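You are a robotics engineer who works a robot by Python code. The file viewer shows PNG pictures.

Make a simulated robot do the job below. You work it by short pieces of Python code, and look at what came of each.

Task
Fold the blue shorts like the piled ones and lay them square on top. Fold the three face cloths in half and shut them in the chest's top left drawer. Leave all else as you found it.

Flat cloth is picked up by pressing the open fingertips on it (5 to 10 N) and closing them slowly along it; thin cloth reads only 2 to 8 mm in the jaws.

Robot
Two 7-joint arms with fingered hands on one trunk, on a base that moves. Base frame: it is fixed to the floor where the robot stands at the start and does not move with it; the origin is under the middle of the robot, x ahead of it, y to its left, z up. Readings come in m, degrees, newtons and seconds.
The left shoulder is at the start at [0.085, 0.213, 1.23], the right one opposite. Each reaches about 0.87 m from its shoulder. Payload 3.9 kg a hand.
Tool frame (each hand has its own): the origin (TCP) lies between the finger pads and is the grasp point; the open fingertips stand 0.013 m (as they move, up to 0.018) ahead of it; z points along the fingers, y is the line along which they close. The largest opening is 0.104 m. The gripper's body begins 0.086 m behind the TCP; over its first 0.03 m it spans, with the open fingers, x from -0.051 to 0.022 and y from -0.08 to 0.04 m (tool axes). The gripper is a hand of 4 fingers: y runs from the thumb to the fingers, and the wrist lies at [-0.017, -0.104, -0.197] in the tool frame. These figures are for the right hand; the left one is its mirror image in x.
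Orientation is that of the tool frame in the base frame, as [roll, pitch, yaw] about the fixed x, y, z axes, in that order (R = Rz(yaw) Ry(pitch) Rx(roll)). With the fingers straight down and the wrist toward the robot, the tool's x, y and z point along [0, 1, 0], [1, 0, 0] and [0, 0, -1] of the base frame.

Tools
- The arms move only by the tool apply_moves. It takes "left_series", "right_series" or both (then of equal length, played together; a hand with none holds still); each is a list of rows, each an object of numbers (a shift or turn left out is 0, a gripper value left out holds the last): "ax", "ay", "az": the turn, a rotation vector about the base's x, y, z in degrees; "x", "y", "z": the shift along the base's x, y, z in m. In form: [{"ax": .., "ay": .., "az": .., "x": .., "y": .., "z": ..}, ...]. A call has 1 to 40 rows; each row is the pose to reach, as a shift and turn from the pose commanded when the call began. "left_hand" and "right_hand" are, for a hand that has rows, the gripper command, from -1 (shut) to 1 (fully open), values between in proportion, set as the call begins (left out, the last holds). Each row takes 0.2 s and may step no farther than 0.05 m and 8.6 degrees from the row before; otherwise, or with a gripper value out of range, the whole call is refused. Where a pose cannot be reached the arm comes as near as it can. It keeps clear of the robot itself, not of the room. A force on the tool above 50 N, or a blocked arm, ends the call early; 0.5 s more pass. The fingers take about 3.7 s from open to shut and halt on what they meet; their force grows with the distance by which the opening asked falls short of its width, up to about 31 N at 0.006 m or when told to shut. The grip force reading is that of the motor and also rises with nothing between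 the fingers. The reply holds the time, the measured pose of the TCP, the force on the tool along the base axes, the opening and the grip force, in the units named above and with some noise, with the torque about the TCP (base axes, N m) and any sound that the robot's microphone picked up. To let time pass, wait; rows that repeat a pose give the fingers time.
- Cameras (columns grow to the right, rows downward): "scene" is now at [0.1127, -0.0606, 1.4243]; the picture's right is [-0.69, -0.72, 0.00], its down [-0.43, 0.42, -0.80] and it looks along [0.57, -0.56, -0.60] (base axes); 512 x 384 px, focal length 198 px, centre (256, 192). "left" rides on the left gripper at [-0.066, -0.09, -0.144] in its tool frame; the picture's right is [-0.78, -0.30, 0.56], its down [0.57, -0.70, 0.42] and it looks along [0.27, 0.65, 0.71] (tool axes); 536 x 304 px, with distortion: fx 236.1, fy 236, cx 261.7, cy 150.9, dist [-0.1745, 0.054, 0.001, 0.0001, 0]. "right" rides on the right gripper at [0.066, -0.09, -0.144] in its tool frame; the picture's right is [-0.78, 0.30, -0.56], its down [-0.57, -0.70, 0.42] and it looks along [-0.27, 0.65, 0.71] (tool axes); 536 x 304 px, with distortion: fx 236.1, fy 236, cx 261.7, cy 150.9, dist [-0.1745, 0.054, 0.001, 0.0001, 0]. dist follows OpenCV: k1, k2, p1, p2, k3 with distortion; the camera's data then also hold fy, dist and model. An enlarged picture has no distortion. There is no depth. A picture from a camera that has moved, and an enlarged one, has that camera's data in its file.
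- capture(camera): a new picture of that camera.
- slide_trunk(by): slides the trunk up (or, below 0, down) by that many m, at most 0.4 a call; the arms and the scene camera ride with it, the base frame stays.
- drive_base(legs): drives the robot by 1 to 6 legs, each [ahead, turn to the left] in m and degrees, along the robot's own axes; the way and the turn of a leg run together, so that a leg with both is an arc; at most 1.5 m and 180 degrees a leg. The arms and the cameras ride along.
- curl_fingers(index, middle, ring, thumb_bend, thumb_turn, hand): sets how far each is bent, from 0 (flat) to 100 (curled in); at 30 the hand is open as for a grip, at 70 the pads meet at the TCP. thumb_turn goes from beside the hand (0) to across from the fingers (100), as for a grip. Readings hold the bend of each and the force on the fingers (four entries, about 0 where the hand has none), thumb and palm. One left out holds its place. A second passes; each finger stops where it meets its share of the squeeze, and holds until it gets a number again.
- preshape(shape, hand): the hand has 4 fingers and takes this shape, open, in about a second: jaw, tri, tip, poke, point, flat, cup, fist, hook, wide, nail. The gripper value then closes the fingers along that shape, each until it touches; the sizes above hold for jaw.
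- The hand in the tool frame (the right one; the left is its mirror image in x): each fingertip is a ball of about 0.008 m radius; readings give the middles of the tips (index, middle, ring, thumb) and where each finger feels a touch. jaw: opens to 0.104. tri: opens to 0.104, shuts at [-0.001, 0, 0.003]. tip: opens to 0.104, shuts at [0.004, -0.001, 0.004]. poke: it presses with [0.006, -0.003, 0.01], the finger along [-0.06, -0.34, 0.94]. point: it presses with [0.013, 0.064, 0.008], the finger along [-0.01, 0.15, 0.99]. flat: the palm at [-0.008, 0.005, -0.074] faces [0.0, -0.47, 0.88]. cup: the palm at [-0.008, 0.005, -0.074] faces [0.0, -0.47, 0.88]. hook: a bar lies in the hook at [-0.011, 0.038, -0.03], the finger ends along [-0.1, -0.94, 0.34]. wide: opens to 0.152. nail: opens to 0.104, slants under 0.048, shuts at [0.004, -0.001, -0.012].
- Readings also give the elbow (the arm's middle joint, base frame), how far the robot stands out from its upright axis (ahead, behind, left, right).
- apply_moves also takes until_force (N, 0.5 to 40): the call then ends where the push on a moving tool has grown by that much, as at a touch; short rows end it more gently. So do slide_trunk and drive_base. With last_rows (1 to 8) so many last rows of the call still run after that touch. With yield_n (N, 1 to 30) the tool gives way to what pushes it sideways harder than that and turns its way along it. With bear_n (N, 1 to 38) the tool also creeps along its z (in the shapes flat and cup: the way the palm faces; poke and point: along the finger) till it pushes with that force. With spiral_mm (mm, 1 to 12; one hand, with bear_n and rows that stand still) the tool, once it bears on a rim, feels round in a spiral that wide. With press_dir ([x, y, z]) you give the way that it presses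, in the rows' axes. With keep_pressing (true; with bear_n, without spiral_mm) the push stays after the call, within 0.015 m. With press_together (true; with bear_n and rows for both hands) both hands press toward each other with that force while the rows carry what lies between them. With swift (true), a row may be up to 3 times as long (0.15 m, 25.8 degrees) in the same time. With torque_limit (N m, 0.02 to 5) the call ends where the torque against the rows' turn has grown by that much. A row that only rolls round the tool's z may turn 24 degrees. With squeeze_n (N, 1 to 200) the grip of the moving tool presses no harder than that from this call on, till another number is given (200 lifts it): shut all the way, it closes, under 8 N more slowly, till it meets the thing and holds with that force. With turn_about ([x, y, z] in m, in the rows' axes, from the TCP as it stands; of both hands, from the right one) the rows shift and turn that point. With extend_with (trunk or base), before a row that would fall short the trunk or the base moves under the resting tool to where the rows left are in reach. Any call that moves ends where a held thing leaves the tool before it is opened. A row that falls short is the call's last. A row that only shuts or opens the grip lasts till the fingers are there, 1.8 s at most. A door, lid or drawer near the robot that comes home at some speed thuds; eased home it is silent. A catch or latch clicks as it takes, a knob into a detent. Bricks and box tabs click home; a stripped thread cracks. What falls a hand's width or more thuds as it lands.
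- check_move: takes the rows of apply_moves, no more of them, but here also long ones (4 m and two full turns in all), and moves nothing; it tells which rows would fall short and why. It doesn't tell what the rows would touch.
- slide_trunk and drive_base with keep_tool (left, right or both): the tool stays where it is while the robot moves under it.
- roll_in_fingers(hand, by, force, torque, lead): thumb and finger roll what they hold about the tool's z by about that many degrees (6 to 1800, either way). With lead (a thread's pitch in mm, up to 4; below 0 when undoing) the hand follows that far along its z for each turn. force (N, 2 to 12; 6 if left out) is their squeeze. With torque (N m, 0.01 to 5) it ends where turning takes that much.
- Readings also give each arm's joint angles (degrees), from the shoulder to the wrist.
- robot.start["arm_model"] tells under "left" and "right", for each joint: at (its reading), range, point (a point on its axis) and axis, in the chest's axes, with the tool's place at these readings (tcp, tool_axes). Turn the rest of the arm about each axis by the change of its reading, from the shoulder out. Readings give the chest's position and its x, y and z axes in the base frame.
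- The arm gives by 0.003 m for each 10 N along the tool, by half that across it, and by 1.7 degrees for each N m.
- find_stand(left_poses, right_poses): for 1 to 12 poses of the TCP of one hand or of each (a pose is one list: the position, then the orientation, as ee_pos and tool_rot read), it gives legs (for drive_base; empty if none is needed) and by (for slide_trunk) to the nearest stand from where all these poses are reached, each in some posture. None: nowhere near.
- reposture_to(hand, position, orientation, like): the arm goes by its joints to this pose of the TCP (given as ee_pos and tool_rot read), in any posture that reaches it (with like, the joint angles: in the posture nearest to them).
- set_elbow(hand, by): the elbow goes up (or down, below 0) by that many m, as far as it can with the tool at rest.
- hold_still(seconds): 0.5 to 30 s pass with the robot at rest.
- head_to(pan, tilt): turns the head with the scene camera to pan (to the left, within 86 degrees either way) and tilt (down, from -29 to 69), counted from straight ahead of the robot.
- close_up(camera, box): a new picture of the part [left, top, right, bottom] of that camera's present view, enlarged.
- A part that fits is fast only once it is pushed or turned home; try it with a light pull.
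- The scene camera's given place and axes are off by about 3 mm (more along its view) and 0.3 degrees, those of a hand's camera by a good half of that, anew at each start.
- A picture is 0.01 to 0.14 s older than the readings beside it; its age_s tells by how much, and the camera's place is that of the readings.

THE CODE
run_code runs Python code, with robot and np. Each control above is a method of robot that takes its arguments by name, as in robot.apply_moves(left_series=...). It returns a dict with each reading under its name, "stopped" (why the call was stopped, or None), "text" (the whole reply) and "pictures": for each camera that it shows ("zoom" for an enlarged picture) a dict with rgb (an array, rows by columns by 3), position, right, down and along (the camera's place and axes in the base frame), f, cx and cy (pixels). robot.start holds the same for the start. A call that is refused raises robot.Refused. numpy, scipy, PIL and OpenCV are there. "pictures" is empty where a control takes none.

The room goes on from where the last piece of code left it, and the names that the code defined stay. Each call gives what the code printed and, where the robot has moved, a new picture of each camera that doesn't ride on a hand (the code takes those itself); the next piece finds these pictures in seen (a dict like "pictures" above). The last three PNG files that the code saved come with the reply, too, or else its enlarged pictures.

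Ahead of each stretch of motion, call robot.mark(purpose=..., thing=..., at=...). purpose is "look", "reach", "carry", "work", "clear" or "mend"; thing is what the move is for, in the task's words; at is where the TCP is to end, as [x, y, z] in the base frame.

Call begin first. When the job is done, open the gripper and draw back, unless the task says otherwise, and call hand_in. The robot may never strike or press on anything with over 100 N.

Request:
begin()

```text
The code runs in /workdir/runs/start0.
t: 0.0
left_ee_pos: [0.4906, -0.0941, 1.2894]
left_tool_rot: [-179.7, 0.0, 90.1]
left_contact_force: [0.0, 0.0, 0.0]
left_wrist_torque: [0.0, 0.0, 0.0]
left_opening: 0.1037
left_gripper_force: 0.0
left_shape: jaw
left_bend: [30.0, 30.0, 30.0, 30.0, 98.0]
left_finger forces: [0.1, 0.0, 0.0, 0.1, 0.0, 0.0]
left_fingertips: [[-0.0115, 0.0589, 0.0032], [0.0108, 0.0597, 0.0048], [0.0356, 0.0599, -0.0001], [0.0005, -0.0601, 0.0007]]
left_joint angles: [132.1, 41.7, -85.0, 79.3, -79.7, 86.1, -114.0]
left_elbow: [0.2879, 0.2472, 1.4359]
right_ee_pos: [0.3415, -0.4079, 1.2768]
right_tool_rot: [-179.7, -0.2, 89.6]
right_contact_force: [0.0, 0.0, 0.0]
right_wrist_torque: [0.0, 0.0, 0.0]
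right_opening: 0.1037
right_gripper_force: 0.0
right_shape: jaw
right_bend: [30.0, 30.0, 30.0, 30.0, 98.0]
right_finger forces: [0.0, 0.0, 0.1, 0.0, 0.1, 0.0]
right_fingertips: [[0.0128, 0.0582, 0.003], [-0.0102, 0.0595, 0.0036], [-0.0349, 0.0586, 0.0002], [-0.0002, -0.0597, 0.0004]]
right_joint angles: [-41.4, 84.8, 92.4, 127.8, 107.5, -98.2, 29.0]
right_elbow: [0.0011, -0.5061, 1.226]
trunk travel left (down, up): [-0.65, 0.29]
robot x, y, heading: [-0.0019, -0.0019, 0.3]
stands out: [0.57, 0.24, 0.31, 0.58]
chest position: [0.0002, -0.0001, 1.1973]
chest axes: [[1.0, 0.0, -0.0001], [0.0, 1.0, 0.0001], [0.0001, -0.0001, 1.0]]
head pan, tilt: [-44.0, 36.9]
at 0 s; pictures: scene
```

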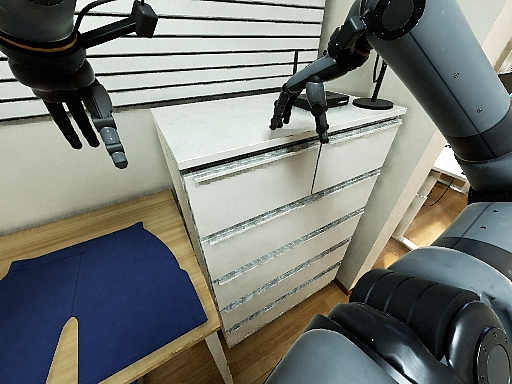

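```python
print(robot.start.keys())
print(robot.start['arm_model'])
from PIL import Image
import cv2
def save(p,name,scale=2):
    im=Image.fromarray(np.asarray(p['rgb']).astype(np.uint8))
    im=im.resize((im.width*scale,im.height*scale),Image.LANCZOS)
    im.save(name)
P0=robot.start['pictures']['scene']
print({k:v for k,v in P0.items() if k!='rgb'})
robot.mark(purpose="look",thing="the table with the shorts and face cloths",at=[0.49,-0.094,1.289])
r=robot.head_to(pan=10,tilt=45)
print(r['text'])
P1=robot.capture(camera='scene')['pictures']['scene']
save(P0,'a0.png');save(P1,'a1.png')
```

```text
dict_keys(['stopped', 'text', 't', 'left_ee_pos', 'left_tool_rot', 'left_contact_force', 'left_wrist_torque', 'left_opening', 'left_gripper_force', 'left_shape', 'left_bend', 'left_finger forces', 'left_fingertips', 'left_joint angles', 'left_elbow', 'right_ee_pos', 'right_tool_rot', 'right_contact_force', 'right_wrist_torque', 'right_opening', 'right_gripper_force', 'right_shape', 'right_bend', 'right_finger forces', 'right_fingertips', 'right_joint angles', 'right_elbow', 'trunk travel left (down, up)', 'robot x, y, heading', 'stands out', 'chest position', 'chest axes', 'head pan, tilt', 'pictures', 'arm_model'])
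{'left': {'at': [132.1, 41.69, -84.97, 79.33, -79.75, 86.12, -114.02], 'range': [[-66.0, 170.0], [-23.0, 147.0], [-147.0, 147.0], [2.0, 144.0], [-164.0, 164.0], [-115.0, 115.0], [-172.0, 172.0]], 'point': [[0.0699, 0.1537, 0.0001], [0.0851, 0.2131, 0.0328], [0.1437, 0.2318, 0.094], [0.2877, 0.2467, 0.2386], [0.3463, 0.1591, 0.2795], [0.3866, -0.0771, 0.2896], [0.4195, -0.077, 0.2455]], 'axis': [[0.0, -0.9554, -0.2954], [-0.6705, -0.2192, 0.7088], [-0.6751, -0.216, -0.7054], [0.6949, 0.1349, -0.7063], [-0.3684, 0.9104, -0.1885], [0.7314, 0.409, 0.5457], [-0.5975, -0.0015, 0.8019]], 'slides': [False, False, False, False, False, False, False], 'tcp': [0.4901, -0.0936, 0.0925], 'tool_axes': [[-0.0026, 1.0, -0.0002], [1.0, 0.0026, -0.0054], [-0.0054, -0.0002, -1.0]]}, 'right': {'at': [-41.38, 84.76, 92.36, 127.76, 107.51, -98.17, 28.96], 'range': [[-66.0, 170.0], [-23.0, 147.0], [-147.0, 147.0], [2.0, 144.0], [-164.0, 164.0], [-115.0, 115.0], [-172.0, 172.0]], 'point': [[0.0699, -0.1534, 0.0001], [0.0563, -0.2214, 0.005], [0.0344, -0.3053, 0.005], [0.0006, -0.5057, 0.0288], [0.0721, -0.4796, 0.1125], [0.2375, -0.4241, 0.2769], [0.2704, -0.4242, 0.2329]], 'axis': [[0.0, -0.9553, 0.2957], [-0.7504, 0.1954, 0.6314], [-0.2522, -0.9677, -0.0002], [-0.775, 0.2019, 0.5989], [0.6125, 0.4731, 0.6332], [0.3815, -0.8785, 0.2874], [0.5982, -0.0024, -0.8014]], 'slides': [False, False, False, False, False, False, False], 'tcp': [0.3412, -0.4075, 0.0799], 'tool_axes': [[0.0075, 1.0, 0.0026], [1.0, -0.0074, -0.0046], [-0.0046, 0.0027, -1.0]]}}
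{'position': array([ 0.1127, -0.0606,  1.4243]), 'right': array([-0.6948, -0.7192,  0.    ]), 'down': array([-0.4323,  0.4177, -0.7992]), 'along': array([ 0.5748, -0.5553, -0.6011]), 'f': 198.4, 'cx': 256.0, 'cy': 192.0, 'age_s': 0.025}
t: 1.6
left_ee_pos: [0.4906, -0.0942, 1.2893]
left_tool_rot: [-179.7, 0.0, 90.1]
left_contact_force: [0.0, 0.0, 0.0]
left_wrist_torque: [0.0, 0.0, 0.0]
left_opening: 0.1037
left_gripper_force: 0.1
left_shape: jaw
left_bend: [30.0, 30.0, 30.0, 30.0, 98.0]
left_finger forces: [0.0, 0.1, 0.1, 0.1, 0.1, 0.1]
left_fingertips: [[-0.0115, 0.0589, 0.0032], [0.0108, 0.0597, 0.0048], [0.0356, 0.0599, -0.0001], [0.0005, -0.0601, 0.0007]]
left_joint angles: [132.1, 41.7, -85.0, 79.3, -79.7, 86.1, -114.0]
left_elbow: [0.2879, 0.2472, 1.4359]
right_ee_pos: [0.3415, -0.4079, 1.2768]
right_tool_rot: [-179.7, -0.2, 89.6]
right_contact_force: [-0.1, 0.0, -0.1]
right_wrist_torque: [0.0, -0.01, 0.0]
right_opening: 0.1037
right_gripper_force: 0.0
right_shape: jaw
right_bend: [30.0, 30.0, 30.0, 30.0, 98.0]
right_finger forces: [0.0, 0.0, 0.0, 0.0, 0.0, 0.0]
right_fingertips: [[0.0128, 0.0582, 0.003], [-0.0102, 0.0595, 0.0036], [-0.0349, 0.0586, 0.0002], [-0.0002, -0.0597, 0.0004]]
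right_joint angles: [-41.4, 84.8, 92.4, 127.8, 107.5, -98.2, 29.0]
right_elbow: [0.0011, -0.5061, 1.226]
trunk travel left (down, up): [-0.65, 0.29]
robot x, y, heading: [-0.0019, -0.0019, 0.3]
stands out: [0.57, 0.24, 0.31, 0.58]
chest position: [0.0002, -0.0001, 1.1973]
chest axes: [[1.0, 0.0, -0.0001], [0.0, 1.0, 0.0002], [0.0001, -0.0002, 1.0]]
head pan, tilt: [9.9, 45.0]
at 2 s; pictures: scene, a0.png, a1.png
```

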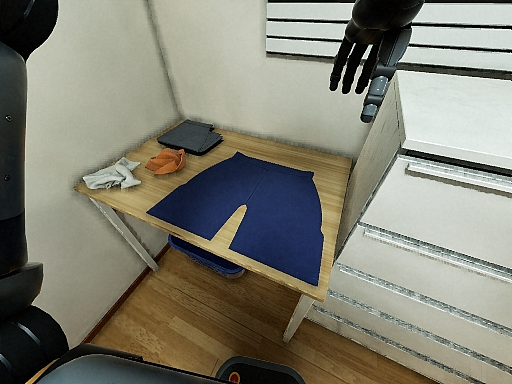

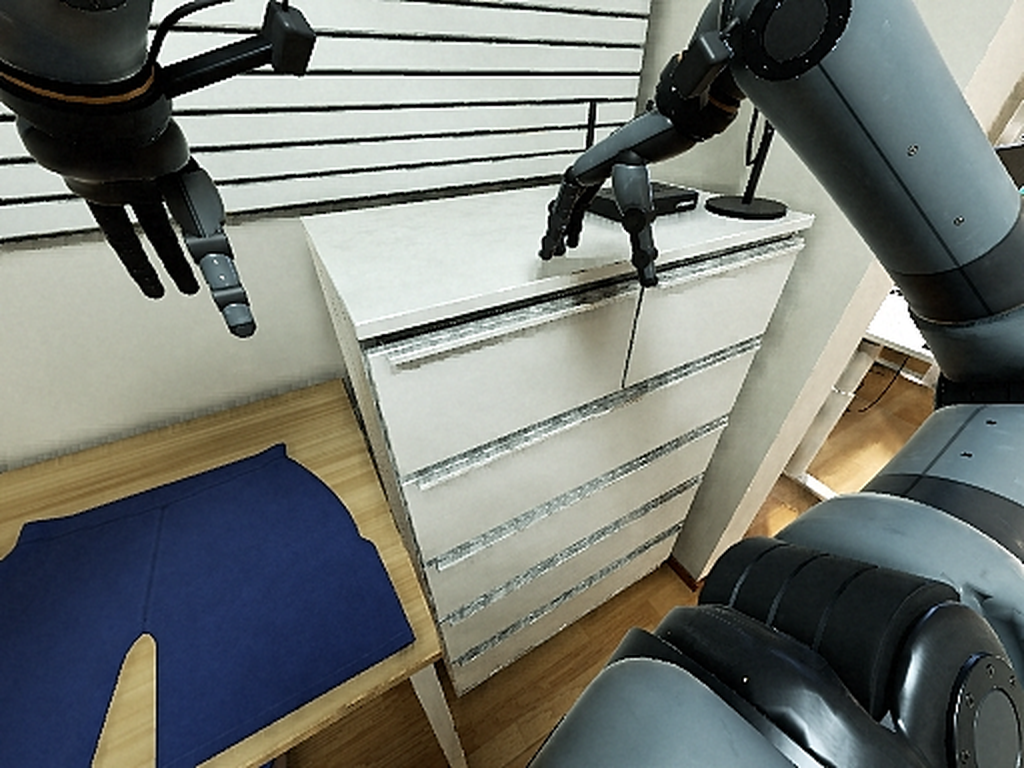

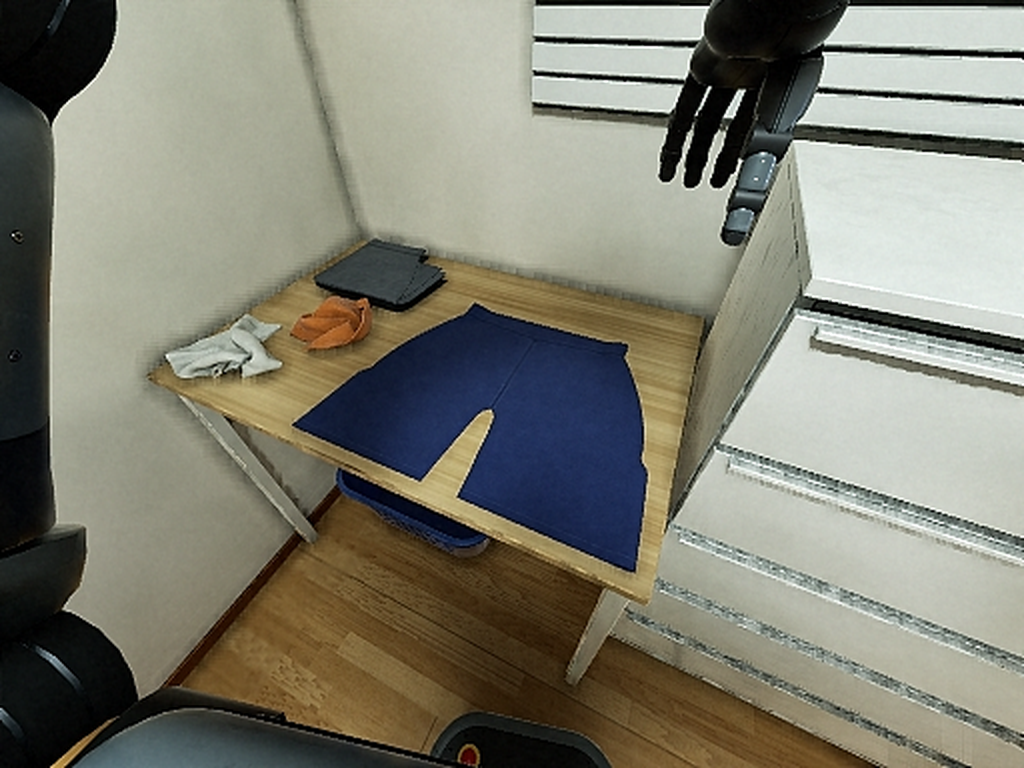

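```python
def zoom(cam,box,name):
    r=robot.close_up(camera=cam,box=box)
    p=r['pictures']['zoom']
    Image.fromarray(np.asarray(p['rgb']).astype(np.uint8)).save(name)
    return p
Z1=zoom('scene',[145,105,235,175],'z1.png')
Z2=zoom('scene',[70,130,200,210],'z2.png')
Z3=zoom('scene',[150,220,270,300],'z3.png')
print({k:v for k,v in Z1.items() if k!='rgb'},Z1['rgb'].shape)
print({k:v for k,v in P1.items() if k!='rgb'})
```

```text
{'position': array([0.1303, 0.0138, 1.4125]), 'right': array([ 1.720e-01, -9.851e-01, -2.000e-04]), 'down': array([-0.6961, -0.1214, -0.7076]), 'along': array([ 0.697 ,  0.1218, -0.7066]), 'f': 1088.2, 'cx': 618.1, 'cy': 477.3, 'age_s': 0.049} (384, 512, 3)
{'position': array([0.1303, 0.0138, 1.4125]), 'right': array([ 1.720e-01, -9.851e-01, -2.000e-04]), 'down': array([-0.6961, -0.1214, -0.7076]), 'along': array([ 0.697 ,  0.1218, -0.7066]), 'f': 198.4, 'cx': 256.0, 'cy': 192.0, 'age_s': 0.049}
at 2 s; pictures: z1.png, z2.png, z3.png
```

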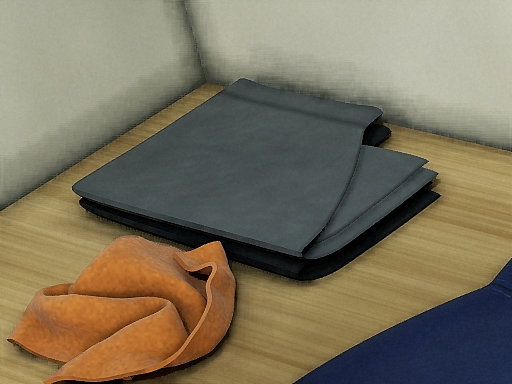

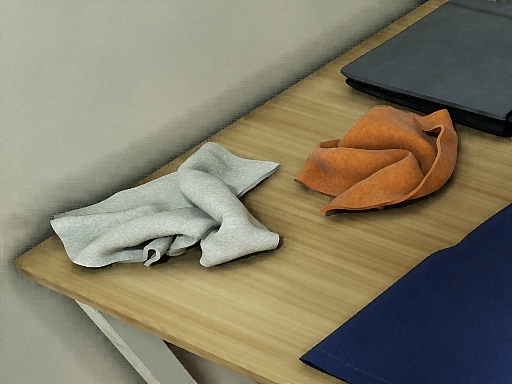

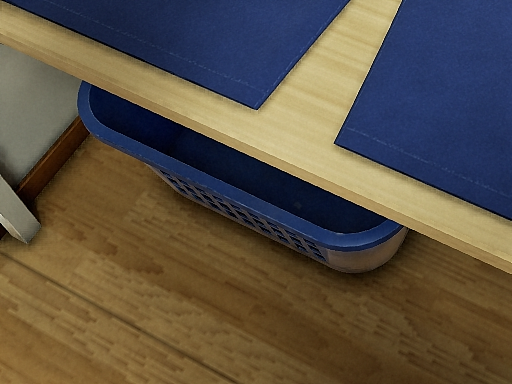

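```python
Z1=zoom('scene',[75,145,150,200],'z1.png')
Z2=zoom('scene',[135,135,195,185],'z2.png')
Z3=zoom('scene',[155,112,228,162],'z3.png')
```

```text
at 2 s; pictures: z1.png, z2.png, z3.png
```

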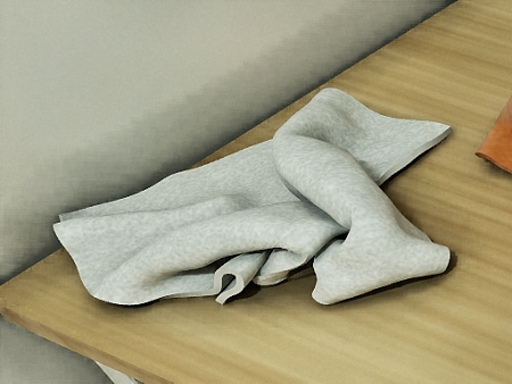

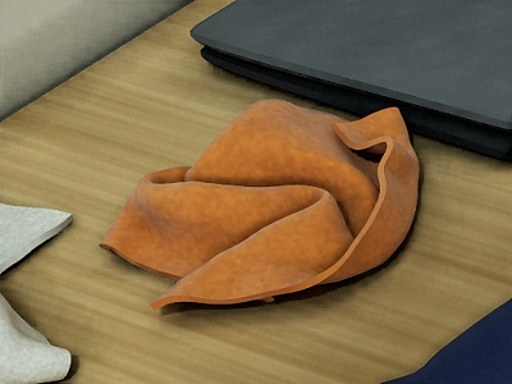

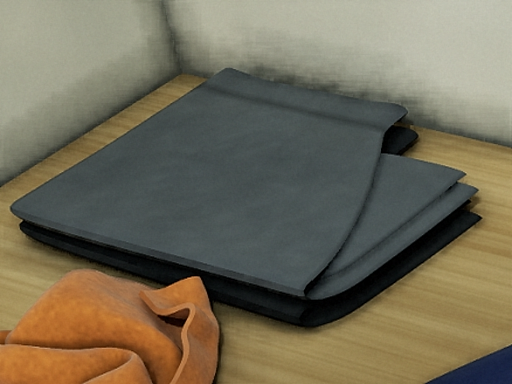

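```python
def cap(cam):
    return robot.capture(camera=cam)['pictures'][cam]
L0=cap('left');R0=cap('right')
print({k:v for k,v in L0.items() if k!='rgb'})
print({k:v for k,v in R0.items() if k!='rgb'})
save(L0,'l.png');save(R0,'r.png')
def ray(p,u,v):
    if 'dist' in p and p['dist'] is not None:
        K=np.array([[p['f'],0,p['cx']],[0,p.get('fy',p['f']),p['cy']],[0,0,1]])
        q=cv2.undistortPointsIter(np.array([[[u,v]]],float),K,np.array(p['dist'],float),None,None,(cv2.TERM_CRITERIA_COUNT|cv2.TERM_CRITERIA_EPS,100,1e-9))[0,0]
        x,y=q
    else:
        x=(u-p['cx'])/p['f'];y=(v-p['cy'])/p['f']
    d=np.array(p['along'])+x*np.array(p['right'])+y*np.array(p['down'])
    return np.array(p['position']),d/np.linalg.norm(d)
def onz(p,u,v,z):
    o,d=ray(p,u,v);return o+d*(z-o[2])/d[2]
def proj(p,X):
    X=np.atleast_2d(np.array(X,float))-np.array(p['position'])
    z=X@np.array(p['along']);x=X@np.array(p['right'])/z;y=X@np.array(p['down'])/z
    if 'dist' in p and p['dist'] is not None:
        k1,k2,p1,p2,k3=p['dist'];r2=x*x+y*y
        s=1+k1*r2+k2*r2**2+k3*r2**3
        x,y=x*s+2*p1*x*y+p2*(r2+2*x*x),y*s+p1*(r2+2*y*y)+2*p2*x*y
    return np.stack([p['cx']+p['f']*x,p['cy']+p.get('fy',p['f'])*y],-1)
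def tri(*obs):
    A=np.zeros((3,3));b=np.zeros(3);rs=[]
    for p,u,v in obs:
        o,d=ray(p,u,v);M=np.eye(3)-np.outer(d,d);A+=M;b+=M@o;rs.append((o,M))
    X=np.linalg.solve(A,b)
    return X,[round(float(np.linalg.norm(M@(X-o))),4) for o,M in rs]
np.set_printoptions(precision=4,suppress=True)
```

```text
{'position': array([ 0.4022, -0.1605,  1.4333]), 'right': array([-0.2968, -0.7766, -0.5558]), 'down': array([-0.7051,  0.5707, -0.4209]), 'along': array([ 0.6441,  0.2669, -0.7169]), 'f': 236.1, 'cx': 261.7, 'cy': 150.9, 'fy': 236.0, 'dist': array([-1.745e-01,  5.400e-02,  1.000e-03,  1.000e-04,  0.000e+00]), 'model': 'radial', 'age_s': 0.04}
{'position': array([ 0.2532, -0.3415,  1.4208]), 'right': array([ 0.2929, -0.7795,  0.5538]), 'down': array([-0.7072, -0.5664, -0.4231]), 'along': array([ 0.6435, -0.2677, -0.7172]), 'f': 236.1, 'cx': 261.7, 'cy': 150.9, 'fy': 236.0, 'dist': array([-1.745e-01,  5.400e-02,  1.000e-03,  1.000e-04,  0.000e+00]), 'model': 'radial', 'age_s': 0.048}
at 2 s; pictures: l.png, r.png
```

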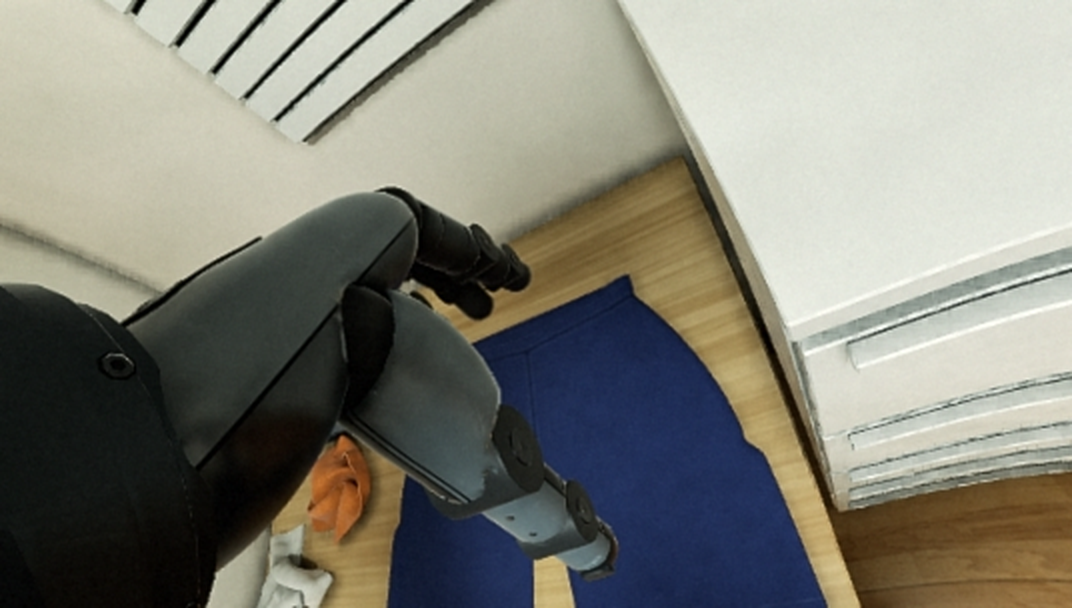

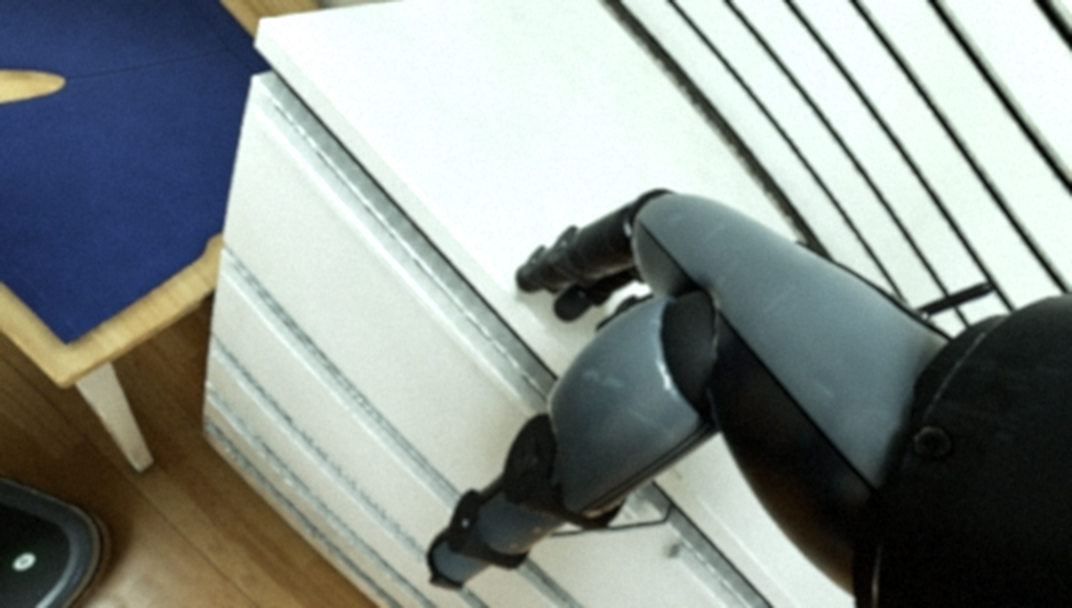

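```python
h=lambda p,u,v:(p,(u-.5)/2,(v-.5)/2)
print('shorts hem R outer',tri(h(P1,635,572),h(R0,67,345),h(P0,415,638)))
print('waist R',tri(h(P1,628,345),h(L0,628,274),h(P0,285,443)))
print('crotch',tri(h(P1,489,409),h(R0,66,83),h(P0,148,633)))
print('table near R',tri(h(P1,648,598),h(R0,63,383),h(P0,440,652)))
print('table far R',tri(h(P1,703,317),h(L0,683,156),h(P0,341,378)))
print('chest top FL',tri(h(P1,811,277),h(L0,786,328),h(P0,355,326),h(R0,260,20)))
print('leg bottom',tri(h(P1,572,685),h(R0,141,472)))
for n,(u,v) in dict(nl=(148,377),nr=(648,598),fr=(703,317),fl=(365,238)).items():
    print(n,[onz(P1,u/2,v/2,z) for z in (0.72,0.75)])
```

```text
shorts hem R outer (array([ 0.3548, -0.1167,  0.8525]), [0.0025, 0.0014, 0.0016])
waist R (array([ 0.8424, -0.1213,  0.8533]), [0.0036, 0.0033, 0.0063])
crotch (array([0.6192, 0.1411, 0.837 ]), [0.0059, 0.0009, 0.0061])
table near R (array([ 0.327 , -0.1346,  0.8363]), [0.005, 0.0027, 0.0025])
table far R (array([ 0.9762, -0.302 ,  0.854 ]), [0.0061, 0.0009, 0.0058])
chest top FL (array([ 0.484 , -0.1923,  1.2298]), [0.003, 0.0021, 0.0029, 0.0013])
leg bottom (array([ 0.3431, -0.1197,  0.0258]), [0.0058, 0.0058])
nl [array([0.6807, 1.0393, 0.72  ]), array([0.6568, 0.9949, 0.75  ])]
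nr [array([ 0.3724, -0.1652,  0.72  ]), array([ 0.362 , -0.1574,  0.75  ])]
fr [array([ 1.1885, -0.3776,  0.72  ]), array([ 1.1427, -0.3606,  0.75  ])]
fl [array([1.5107, 0.8386, 0.72  ]), array([1.4509, 0.8029, 0.75  ])]
at 2 s; pictures: none, as the robot has not moved
```

```python
from PIL import ImageDraw
def topview(p,z,xr,yr,res=0.001,name=None,grid=0.1,pts=None):
    xs=np.arange(xr[1],xr[0],-res);ys=np.arange(yr[1],yr[0],-res)
    Y,X=np.meshgrid(ys,xs)
    W=np.stack([X.ravel(),Y.ravel(),np.full(X.size,z)],-1)
    uv=proj(p,W).astype(np.float32)
    zz=(W-np.array(p['position']))@np.array(p['along'])
    uv[zz<0.02]=-10
    im=cv2.remap(np.asarray(p['rgb']).astype(np.uint8),uv[:,0].reshape(X.shape),uv[:,1].reshape(X.shape),cv2.INTER_CUBIC)
    I=Image.fromarray(im);d=ImageDraw.Draw(I,'RGBA')
    if grid:
        for x in np.arange(np.ceil(xr[0]/grid)*grid,xr[1],grid):
            v=(xr[1]-x)/res;d.line([(0,v),(I.width,v)],fill=(255,255,0,70));d.text((2,v),'%.2f'%x,fill=(255,0,0,255))
        for y in np.arange(np.ceil(yr[0]/grid)*grid,yr[1],grid):
            u=(yr[1]-y)/res;d.line([(u,0),(u,I.height)],fill=(255,255,0,70));d.text((u+2,2),'%.2f'%y,fill=(255,0,0,255))
    if pts is not None:
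        for q in pts:
            u=(yr[1]-q[1])/res;v=(xr[1]-q[0])/res;d.ellipse([u-3,v-3,u+3,v+3],outline=(255,0,255,255))
    if name:I.save(name)
    return I
topview(P1,0.85,(0.2,1.4),(-0.45,0.95),0.0013,'t.png')
for n,(u,v) in dict(nl=(148,377),nr=(648,598),fr=(703,317),fl=(365,238),wl=(473,303),wr=(628,345),hl=(292,425),hli=(420,480),hri=(457,497),hr=(635,572),cr=(489,409)).items():
    print(n,onz(P1,u/2,v/2,0.85))
```

```text
nl [0.5773 0.8468 0.85  ]
nr [ 0.327  -0.1316  0.85  ]
fr [ 0.9899 -0.3041  0.85  ]
fl [1.2516 0.6838 0.85  ]
wl [0.953  0.2574 0.85  ]
wr [ 0.8505 -0.1224  0.85  ]
hl [0.5125 0.4867 0.85  ]
hli [0.4435 0.2194 0.85  ]
hri [0.4245 0.1524 0.85  ]
hr [ 0.3573 -0.1164  0.85  ]
cr [0.6119 0.142  0.85  ]
at 2 s; pictures: t.png
```

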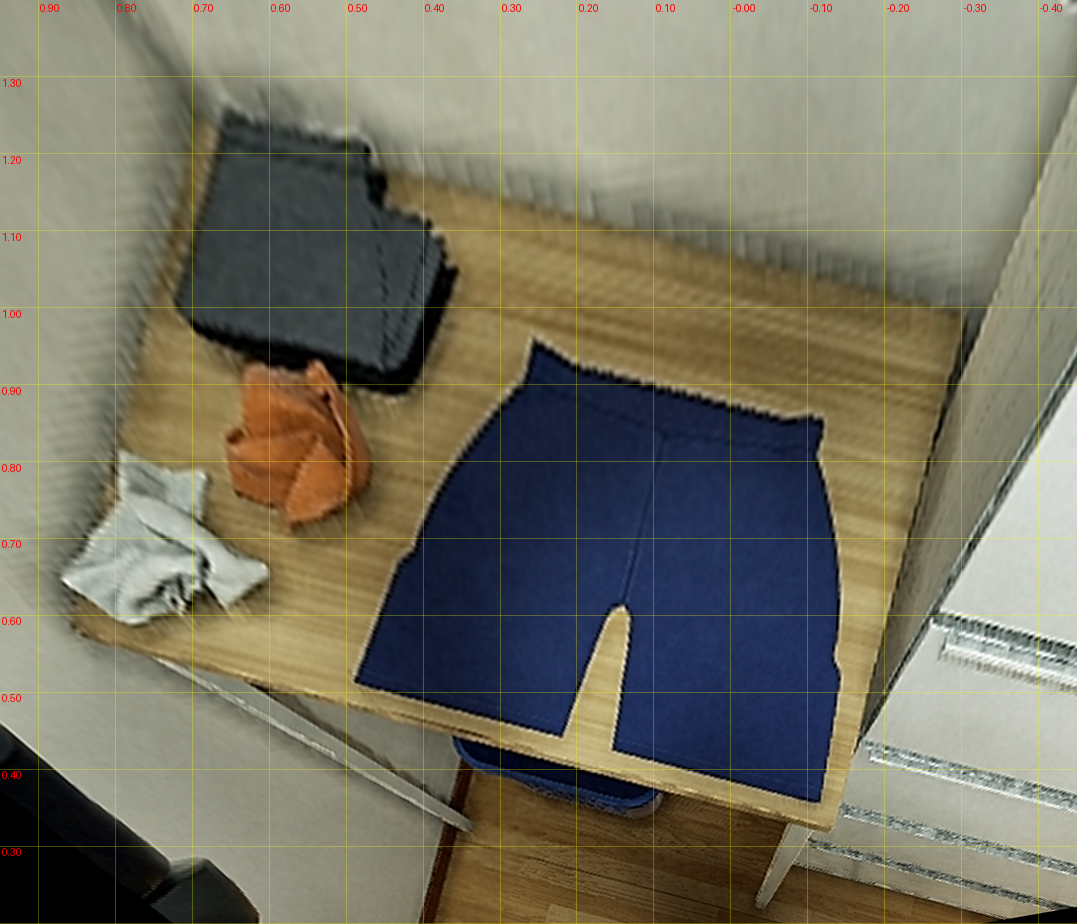

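```python
def gam(p,g=0.5):
    a=np.asarray(p['rgb']).astype(float)/255
    return (255*a**g).astype(np.uint8)
acc=[]
for i in range(6):
    z=robot.close_up(camera='scene',box=[160,222,255,292])['pictures']['zoom'];acc.append(z['rgb'].astype(float))
m=np.mean(acc,0)
Image.fromarray((255*(m/255)**0.4).astype(np.uint8)).resize((1024,768),Image.LANCZOS).save('z1.png')
Z2=zoom('left',[110,205,215,304],'z2.png')
```

```text
at 2 s; pictures: z1.png, z2.png
```

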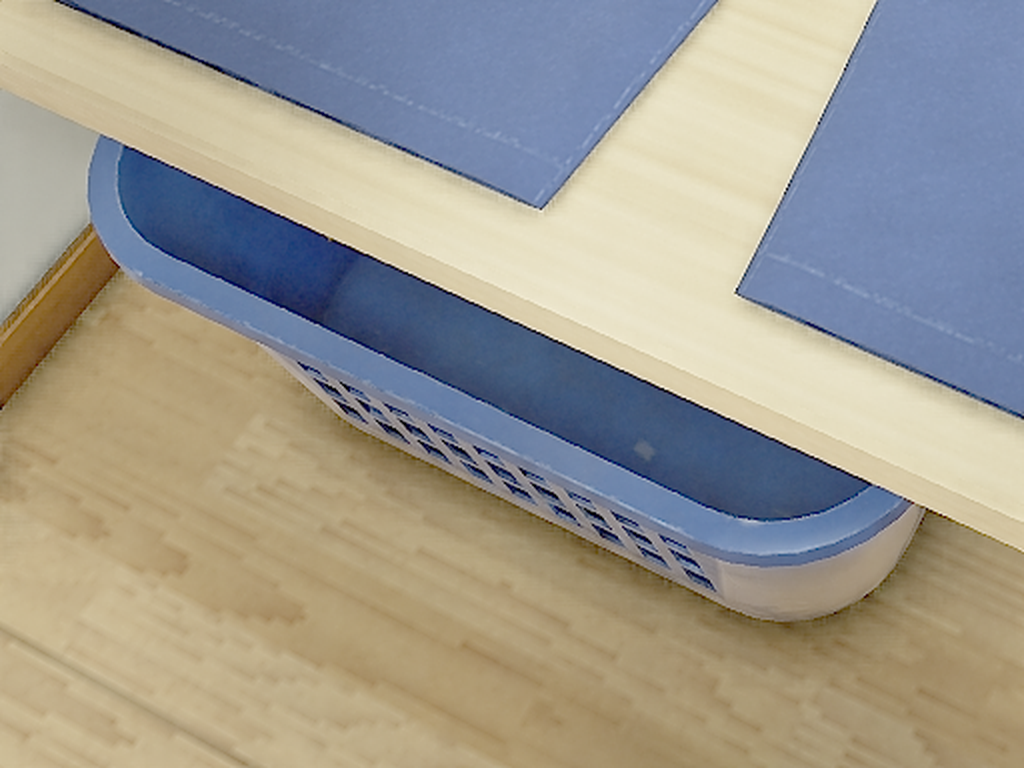

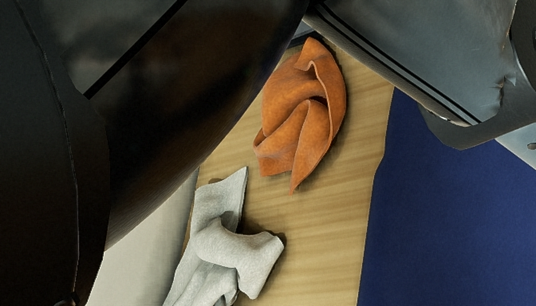

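```python
robot.mark(purpose="look",thing="the floor and wall left of the table",at=[0.49,-0.094,1.289])
r=robot.head_to(pan=55,tilt=55)
P2=cap('scene');save(P2,'a.png')
print(tri(h(P1,605,758),h(R0,105,530)))
print(tri(h(P1,470,714),h(R0,0,480)))
for z in (0.2,0.3,0.4):print(onz(P1,240,357,z),onz(P1,300,378,z),onz(P1,218,375,z))
print('skirt',onz(P1,82,343,0),onz(P1,150,270,0),onz(P1,170,247,0))
```

```text
(array([ 0.2067, -0.1742,  0.2383]), [0.0067, 0.0067])
(array([ 0.2338,  0.1601, -0.1958]), [0.0239, 0.0239])
[0.2279 0.1077 0.2   ] [ 0.2034 -0.1725  0.2   ] [0.1499 0.1909 0.2   ]
[0.2198 0.0999 0.3   ] [ 0.1973 -0.1571  0.3   ] [0.1483 0.1763 0.3   ]
[0.2118 0.0922 0.4   ] [ 0.1913 -0.1418  0.4   ] [0.1467 0.1617 0.4   ]
skirt [0.1489 1.0274 0.    ] [ 0.6057  0.875  -0.    ] [ 0.8023  0.8199 -0.    ]
at 3 s; pictures: scene, a.png
```

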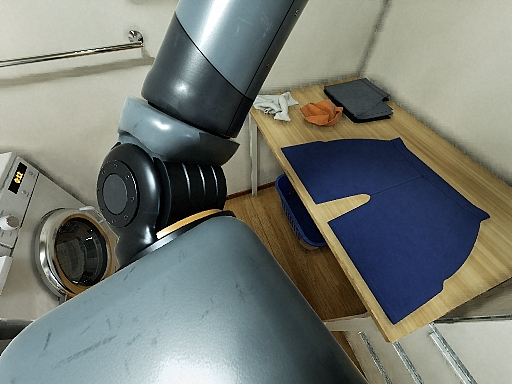

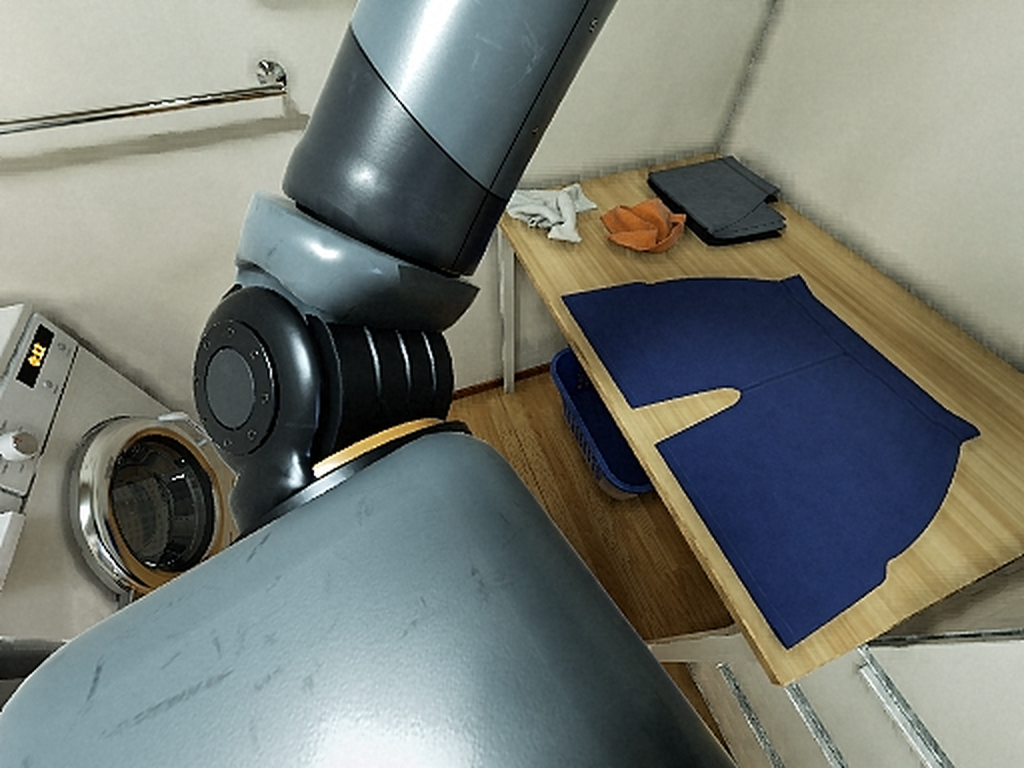

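```python
from scipy.spatial.transform import Rotation as Rot
TH=np.radians(-14.4)
U=np.array([np.cos(TH),np.sin(TH),0]);V=np.array([-np.sin(TH),np.cos(TH),0]);Zh=np.array([0,0,1.])
RT=np.stack([U,V,Zh],1)
def toT(X):return np.array(X)@RT
def toB(T):return RT@np.array(T,float)
for n,(u,v,z) in dict(wm_topcorner=(25,304,0.85),wm_top2=(0,420,0.85),door=(150,420,0.5),doorb=(130,595,0.4),leg=(509,392,0),skirt=(455,398,0),basketL=(553,362,0.25),basketR=(620,490,0.25)).items():
    print(n,toT(onz(P2,u/2,v/2,z)))
o,d=ray(P2,283/2,90/2);o=toT(o);d=toT(d)
for vv in (0.92,0.99):print('rail',o+d*(vv-o[1])/d[1])
print('basket',toT(onz(P1,169,243,0.25)),toT(onz(P1,232,276,0.25)),toT(onz(P1,232,280,0.)))
print('cloth tri',toT(tri(h(P1,292,425),h(P2,562,297))[0]))
print(robot.check_move(left_series=[dict(x=0.1,y=0.3,z=-0.4)])['text'])
```

```text
wm_topcorner [-0.6203  0.9557  0.85  ]
wm_top2 [-0.577   0.6598  0.85  ]
door [-0.6267  0.8925  0.5   ]
doorb [-0.6844  0.4949  0.4   ]
leg [0.3911 0.9618 0.    ]
skirt [0.1683 1.0131 0.    ]
basketL [0.532  0.8718 0.25  ]
basketR [0.5219 0.3588 0.25  ]
rail [-0.0068  0.92    1.1455]
rail [-0.0135  0.99    1.1244]
basket [0.5137 0.8521 0.25  ] [0.4952 0.3675 0.25  ] [0.551  0.4231 0.    ]
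cloth tri [0.3811 0.6123 0.8398]
every row is in reach
left fingertips at the last pose, as now bent (base frame): [[0.649, 0.194, 0.886], [0.65, 0.217, 0.885], [0.65, 0.241, 0.889], [0.53, 0.206, 0.889]]
at 3 s; pictures: scene
```

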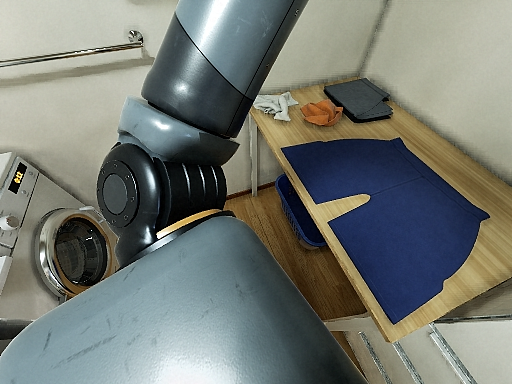

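```python
def topT(p,z,ur,vr,res=0.001,name=None,grid=0.05,pts=None,g=1.0):
    us=np.arange(ur[1],ur[0],-res);vs=np.arange(vr[1],vr[0],-res)
    Vv,Uu=np.meshgrid(vs,us)
    W=np.stack([Uu.ravel(),Vv.ravel(),np.full(Uu.size,z)],-1)@RT.T
    uv=proj(p,W).astype(np.float32)
    D=(W-np.array(p['position']));zz=D@np.array(p['along'])
    uv[zz<0.35*np.linalg.norm(D,axis=1)]=-10
    src=np.asarray(p['rgb']).astype(np.uint8)
    if g!=1.0:src=gam(p,g)
    im=cv2.remap(src,uv[:,0].reshape(Uu.shape),uv[:,1].reshape(Uu.shape),cv2.INTER_CUBIC)
    I=Image.fromarray(im);d=ImageDraw.Draw(I,'RGBA')
    if grid:
        for x in np.arange(np.ceil(ur[0]/grid)*grid,ur[1],grid):
            v=(ur[1]-x)/res;d.line([(0,v),(I.width,v)],fill=(255,255,0,50));d.text((2,v),'%.2f'%x,fill=(255,0,0,255))
        for y in np.arange(np.ceil(vr[0]/grid)*grid,vr[1],grid):
            u=(vr[1]-y)/res;d.line([(u,0),(u,I.height)],fill=(255,255,0,50));d.text((u+2,2),'%.2f'%y,fill=(255,0,0,255))
    if pts is not None:
        for q in pts:
            u=(vr[1]-q[1])/res;v=(ur[1]-q[0])/res;d.ellipse([u-3,v-3,u+3,v+3],outline=(255,0,255,255))
    if name:I.save(name)
    return I
def zoomT(cam,base,ur,vr,z,pad=4):
    C=np.array([[a,b,z] for a in ur for b in vr])@RT.T
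    uv=proj(base,C);H,W=base['rgb'].shape[:2]
    box=[max(0,uv[:,0].min()-pad),max(0,uv[:,1].min()-pad),min(W,uv[:,0].max()+pad),min(H,uv[:,1].max()+pad)]
    return robot.close_up(camera=cam,box=[int(round(b)) for b in box])['pictures']['zoom']
Zp=zoomT('scene',P2,(0.7,1.07),(0.58,1.0),0.87)
save(Zp,'z1.png')
topT(Zp,0.885,(0.68,1.08),(0.55,1.02),0.0005,'t1.png',g=0.7)
topT(P2,0.85,(0.3,1.08),(-0.1,1.02),0.001,'t2.png')
```

```text
at 3 s; pictures: z1.png, t1.png, t2.png
```

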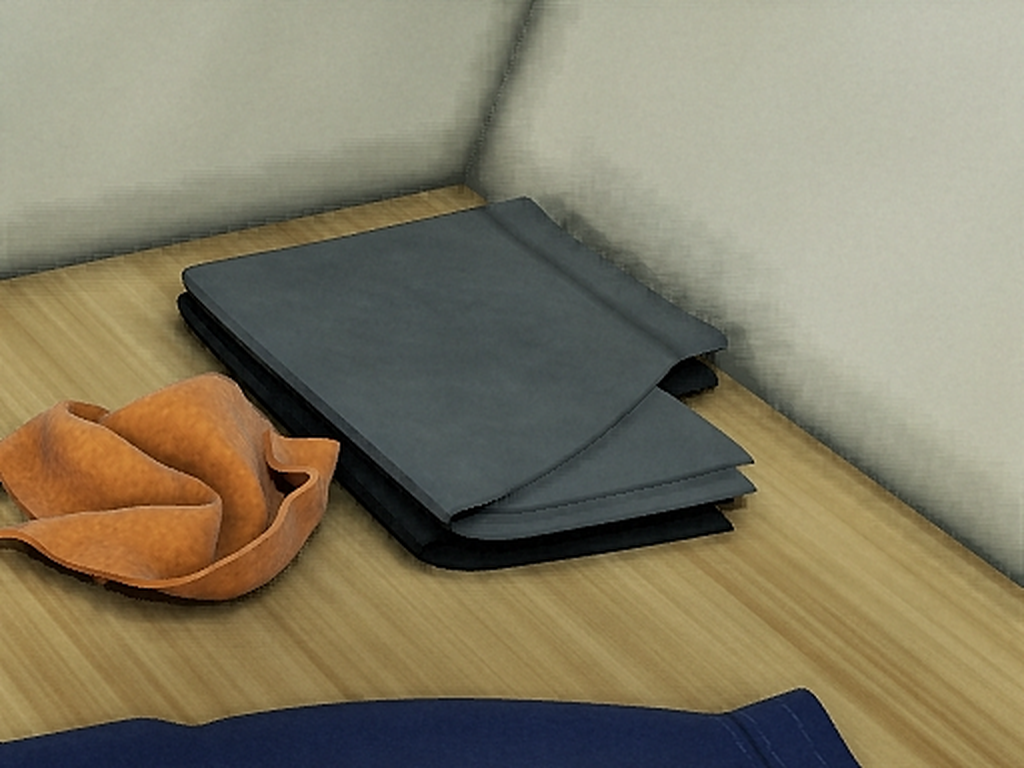

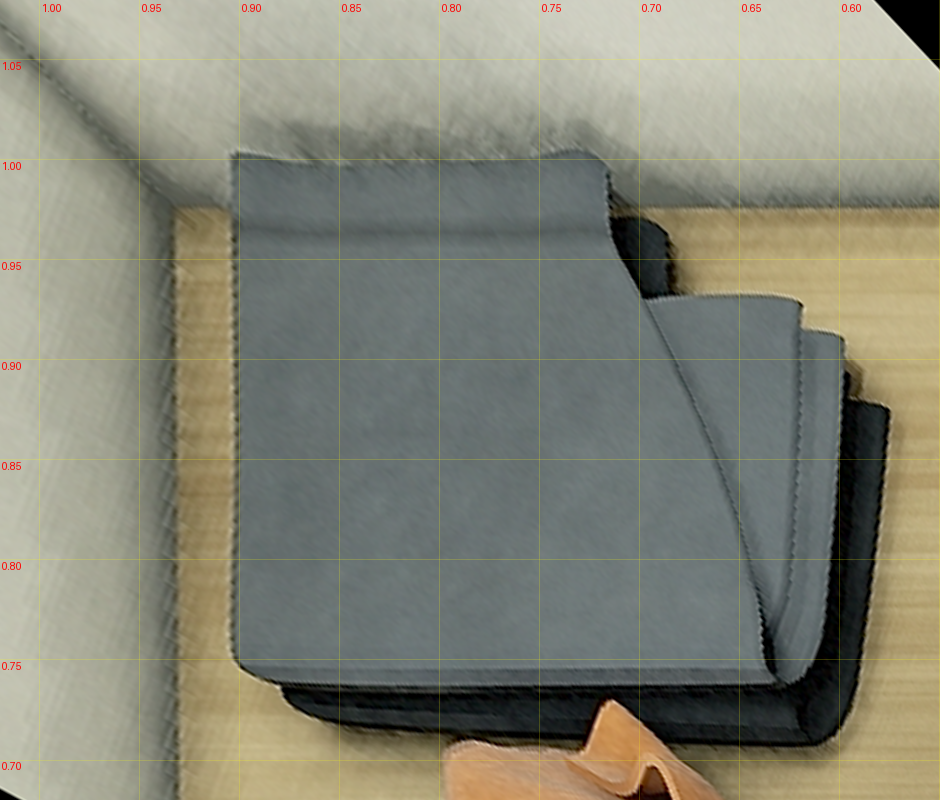

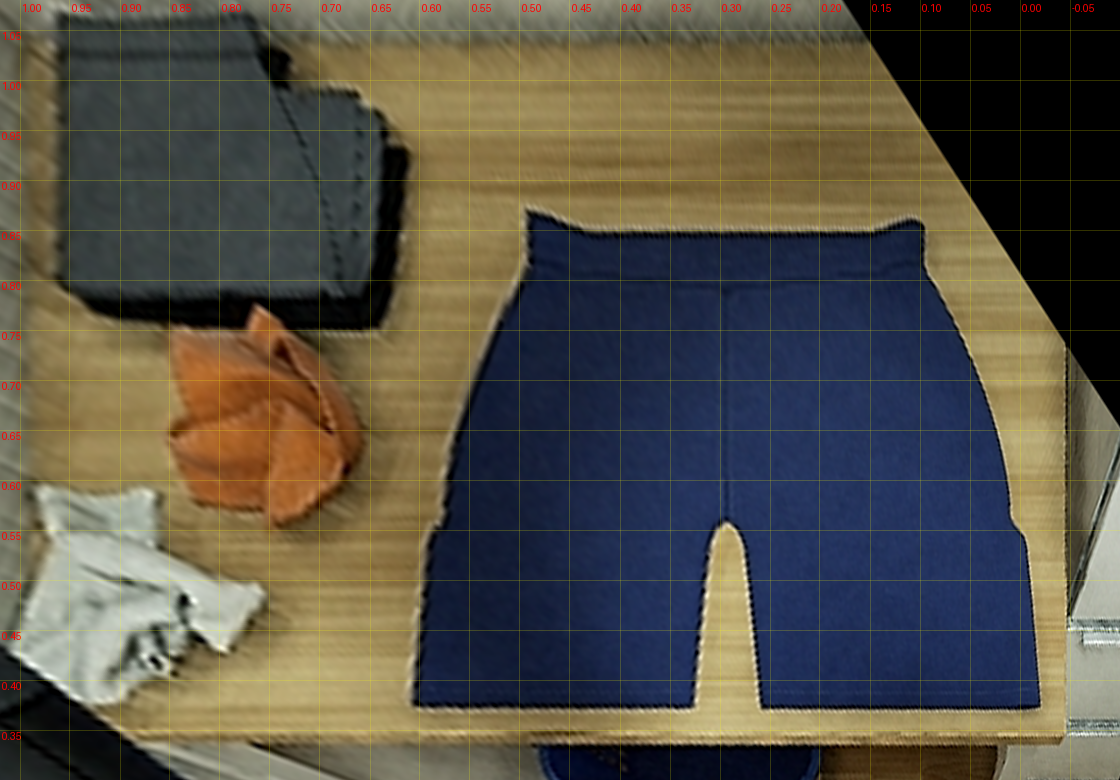

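```python
AM=robot.start['arm_model']
from scipy.optimize import least_squares
def rodr(a,t):
    K=np.array([[0,-a[2],a[1]],[a[2],0,-a[0]],[-a[1],a[0],0]]);return np.eye(3)+np.sin(t)*K+(1-np.cos(t))*K@K
MD={}
for s in AM:
    m=AM[s];ax=np.array(m['axis']);ax/=np.linalg.norm(ax,axis=1)[:,None]
    MD[s]=dict(at=np.radians(m['at']),rg=np.radians(m['range']),pt=np.array(m['point']),ax=ax,tcp=np.array(m['tcp']),R=np.array(m['tool_axes']).T)
def fk(s,q):
    m=MD[s];R=np.eye(3);t=np.zeros(3);P=[];A=[]
    for i in range(7):
        P.append(R@m['pt'][i]+t);A.append(R@m['ax'][i])
        Ri=rodr(m['ax'][i],q[i]-m['at'][i]);ti=m['pt'][i]-Ri@m['pt'][i]
        t=R@ti+t;R=R@Ri
    return R@m['tcp']+t,R@m['R'],np.array(P),np.array(A)
def ik(s,p,R,q0,it=60,marg=np.radians(4)):
    m=MD[s];q=q0.copy()
    for k in range(it):
        x,Rx,P,A=fk(s,q)
        e=np.r_[p-x,0.2*Rot.from_matrix(R@Rx.T).as_rotvec()]
        n=np.linalg.norm(e)
        if n<3e-4:break
        J=np.vstack([np.cross(A,x-P).T,0.2*A.T])
        if n>0.1:e=e*0.1/n
        dq=J.T@np.linalg.solve(J@J.T+1e-4*np.eye(6),e)
        qn=q+dq;bad=(qn<m['rg'][:,0]+marg)|(qn>m['rg'][:,1]-marg)
        if bad.any():
            J[:,bad]=0;dq=J.T@np.linalg.solve(J@J.T+1e-4*np.eye(6),e)
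        q=np.clip(q+dq,m['rg'][:,0]+marg,m['rg'][:,1]-marg)
    return q,n
def RoT(yaw,tilt=0,roll=0):
    # tool orientation in table axes: yaw = way from thumb to fingers, tilt = fingers pointing ahead, roll = fingers pointing left
    R0_=np.array([[0,1,0],[1,0,0],[0,0,-1.]]).T
    return rodr(Zh,np.radians(yaw))@rodr(np.array([0,1.,0]),-np.radians(tilt))@rodr(np.array([1.,0,0]),np.radians(roll))@R0_
for s in MD:
    x,R,P,A=fk(s,MD[s]['at']);print(s,np.linalg.norm(P[3]-P[1]),np.linalg.norm(P[5]-P[3]),R.T@(P[5]-x),R.T@(P[6]-x))
    q=np.radians([0,0,0,2,0,0,0.]);x,R,P,A=fk(s,q);print(P,x)
    q=np.radians([90,20,0,60,0,0,0.]);x,R,P,A=fk(s,q);print(P[[1,3,5]],x,R)
```

```text
left 0.2907393334242892 0.3423866965873528 [ 0.0167 -0.1045 -0.1965] [ 0.0168 -0.0714 -0.1526]
[[ 0.0699  0.1537  0.0001]
 [ 0.0699  0.2232  0.0002]
 [ 0.0699  0.2231 -0.0866]
 [ 0.0997  0.2232 -0.289 ]
 [ 0.0737  0.2231 -0.3991]
 [ 0.0818  0.2847 -0.6307]
 [ 0.0837  0.2847 -0.6857]] [ 0.0547  0.2679 -0.8517]
[[0.0904 0.2172 0.0197]
 [0.3792 0.2219 0.0524]
 [0.5722 0.2071 0.3411]] [0.7129 0.1465 0.5035] [[-0.0489 -0.3905  0.9193]
 [ 0.9542 -0.2903 -0.0726]
 [ 0.2952  0.8737  0.3868]]
right 0.29068095912873276 0.35260995448228627 [-0.0169 -0.1045 -0.1966] [-0.0168 -0.0714 -0.1527]
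[[ 0.0699 -0.1534  0.0001]
 [ 0.0699 -0.2229  0.0001]
 [ 0.0699 -0.2229 -0.0866]
 [ 0.0996 -0.223  -0.2891]
 [ 0.0737 -0.223  -0.3992]
 [ 0.0818 -0.2846 -0.6307]
 [ 0.0838 -0.2846 -0.6856]] [ 0.0547 -0.2678 -0.8516]
[[ 0.0905 -0.2168  0.0197]
 [ 0.3793 -0.2216  0.0523]
 [ 0.5722 -0.2067  0.3411]] [ 0.7129 -0.146   0.5035] [[ 0.049  -0.3903  0.9194]
 [ 0.9542  0.2904  0.0725]
 [-0.2952  0.8737  0.3866]]
at 3 s; pictures: none, as the robot has not moved
```

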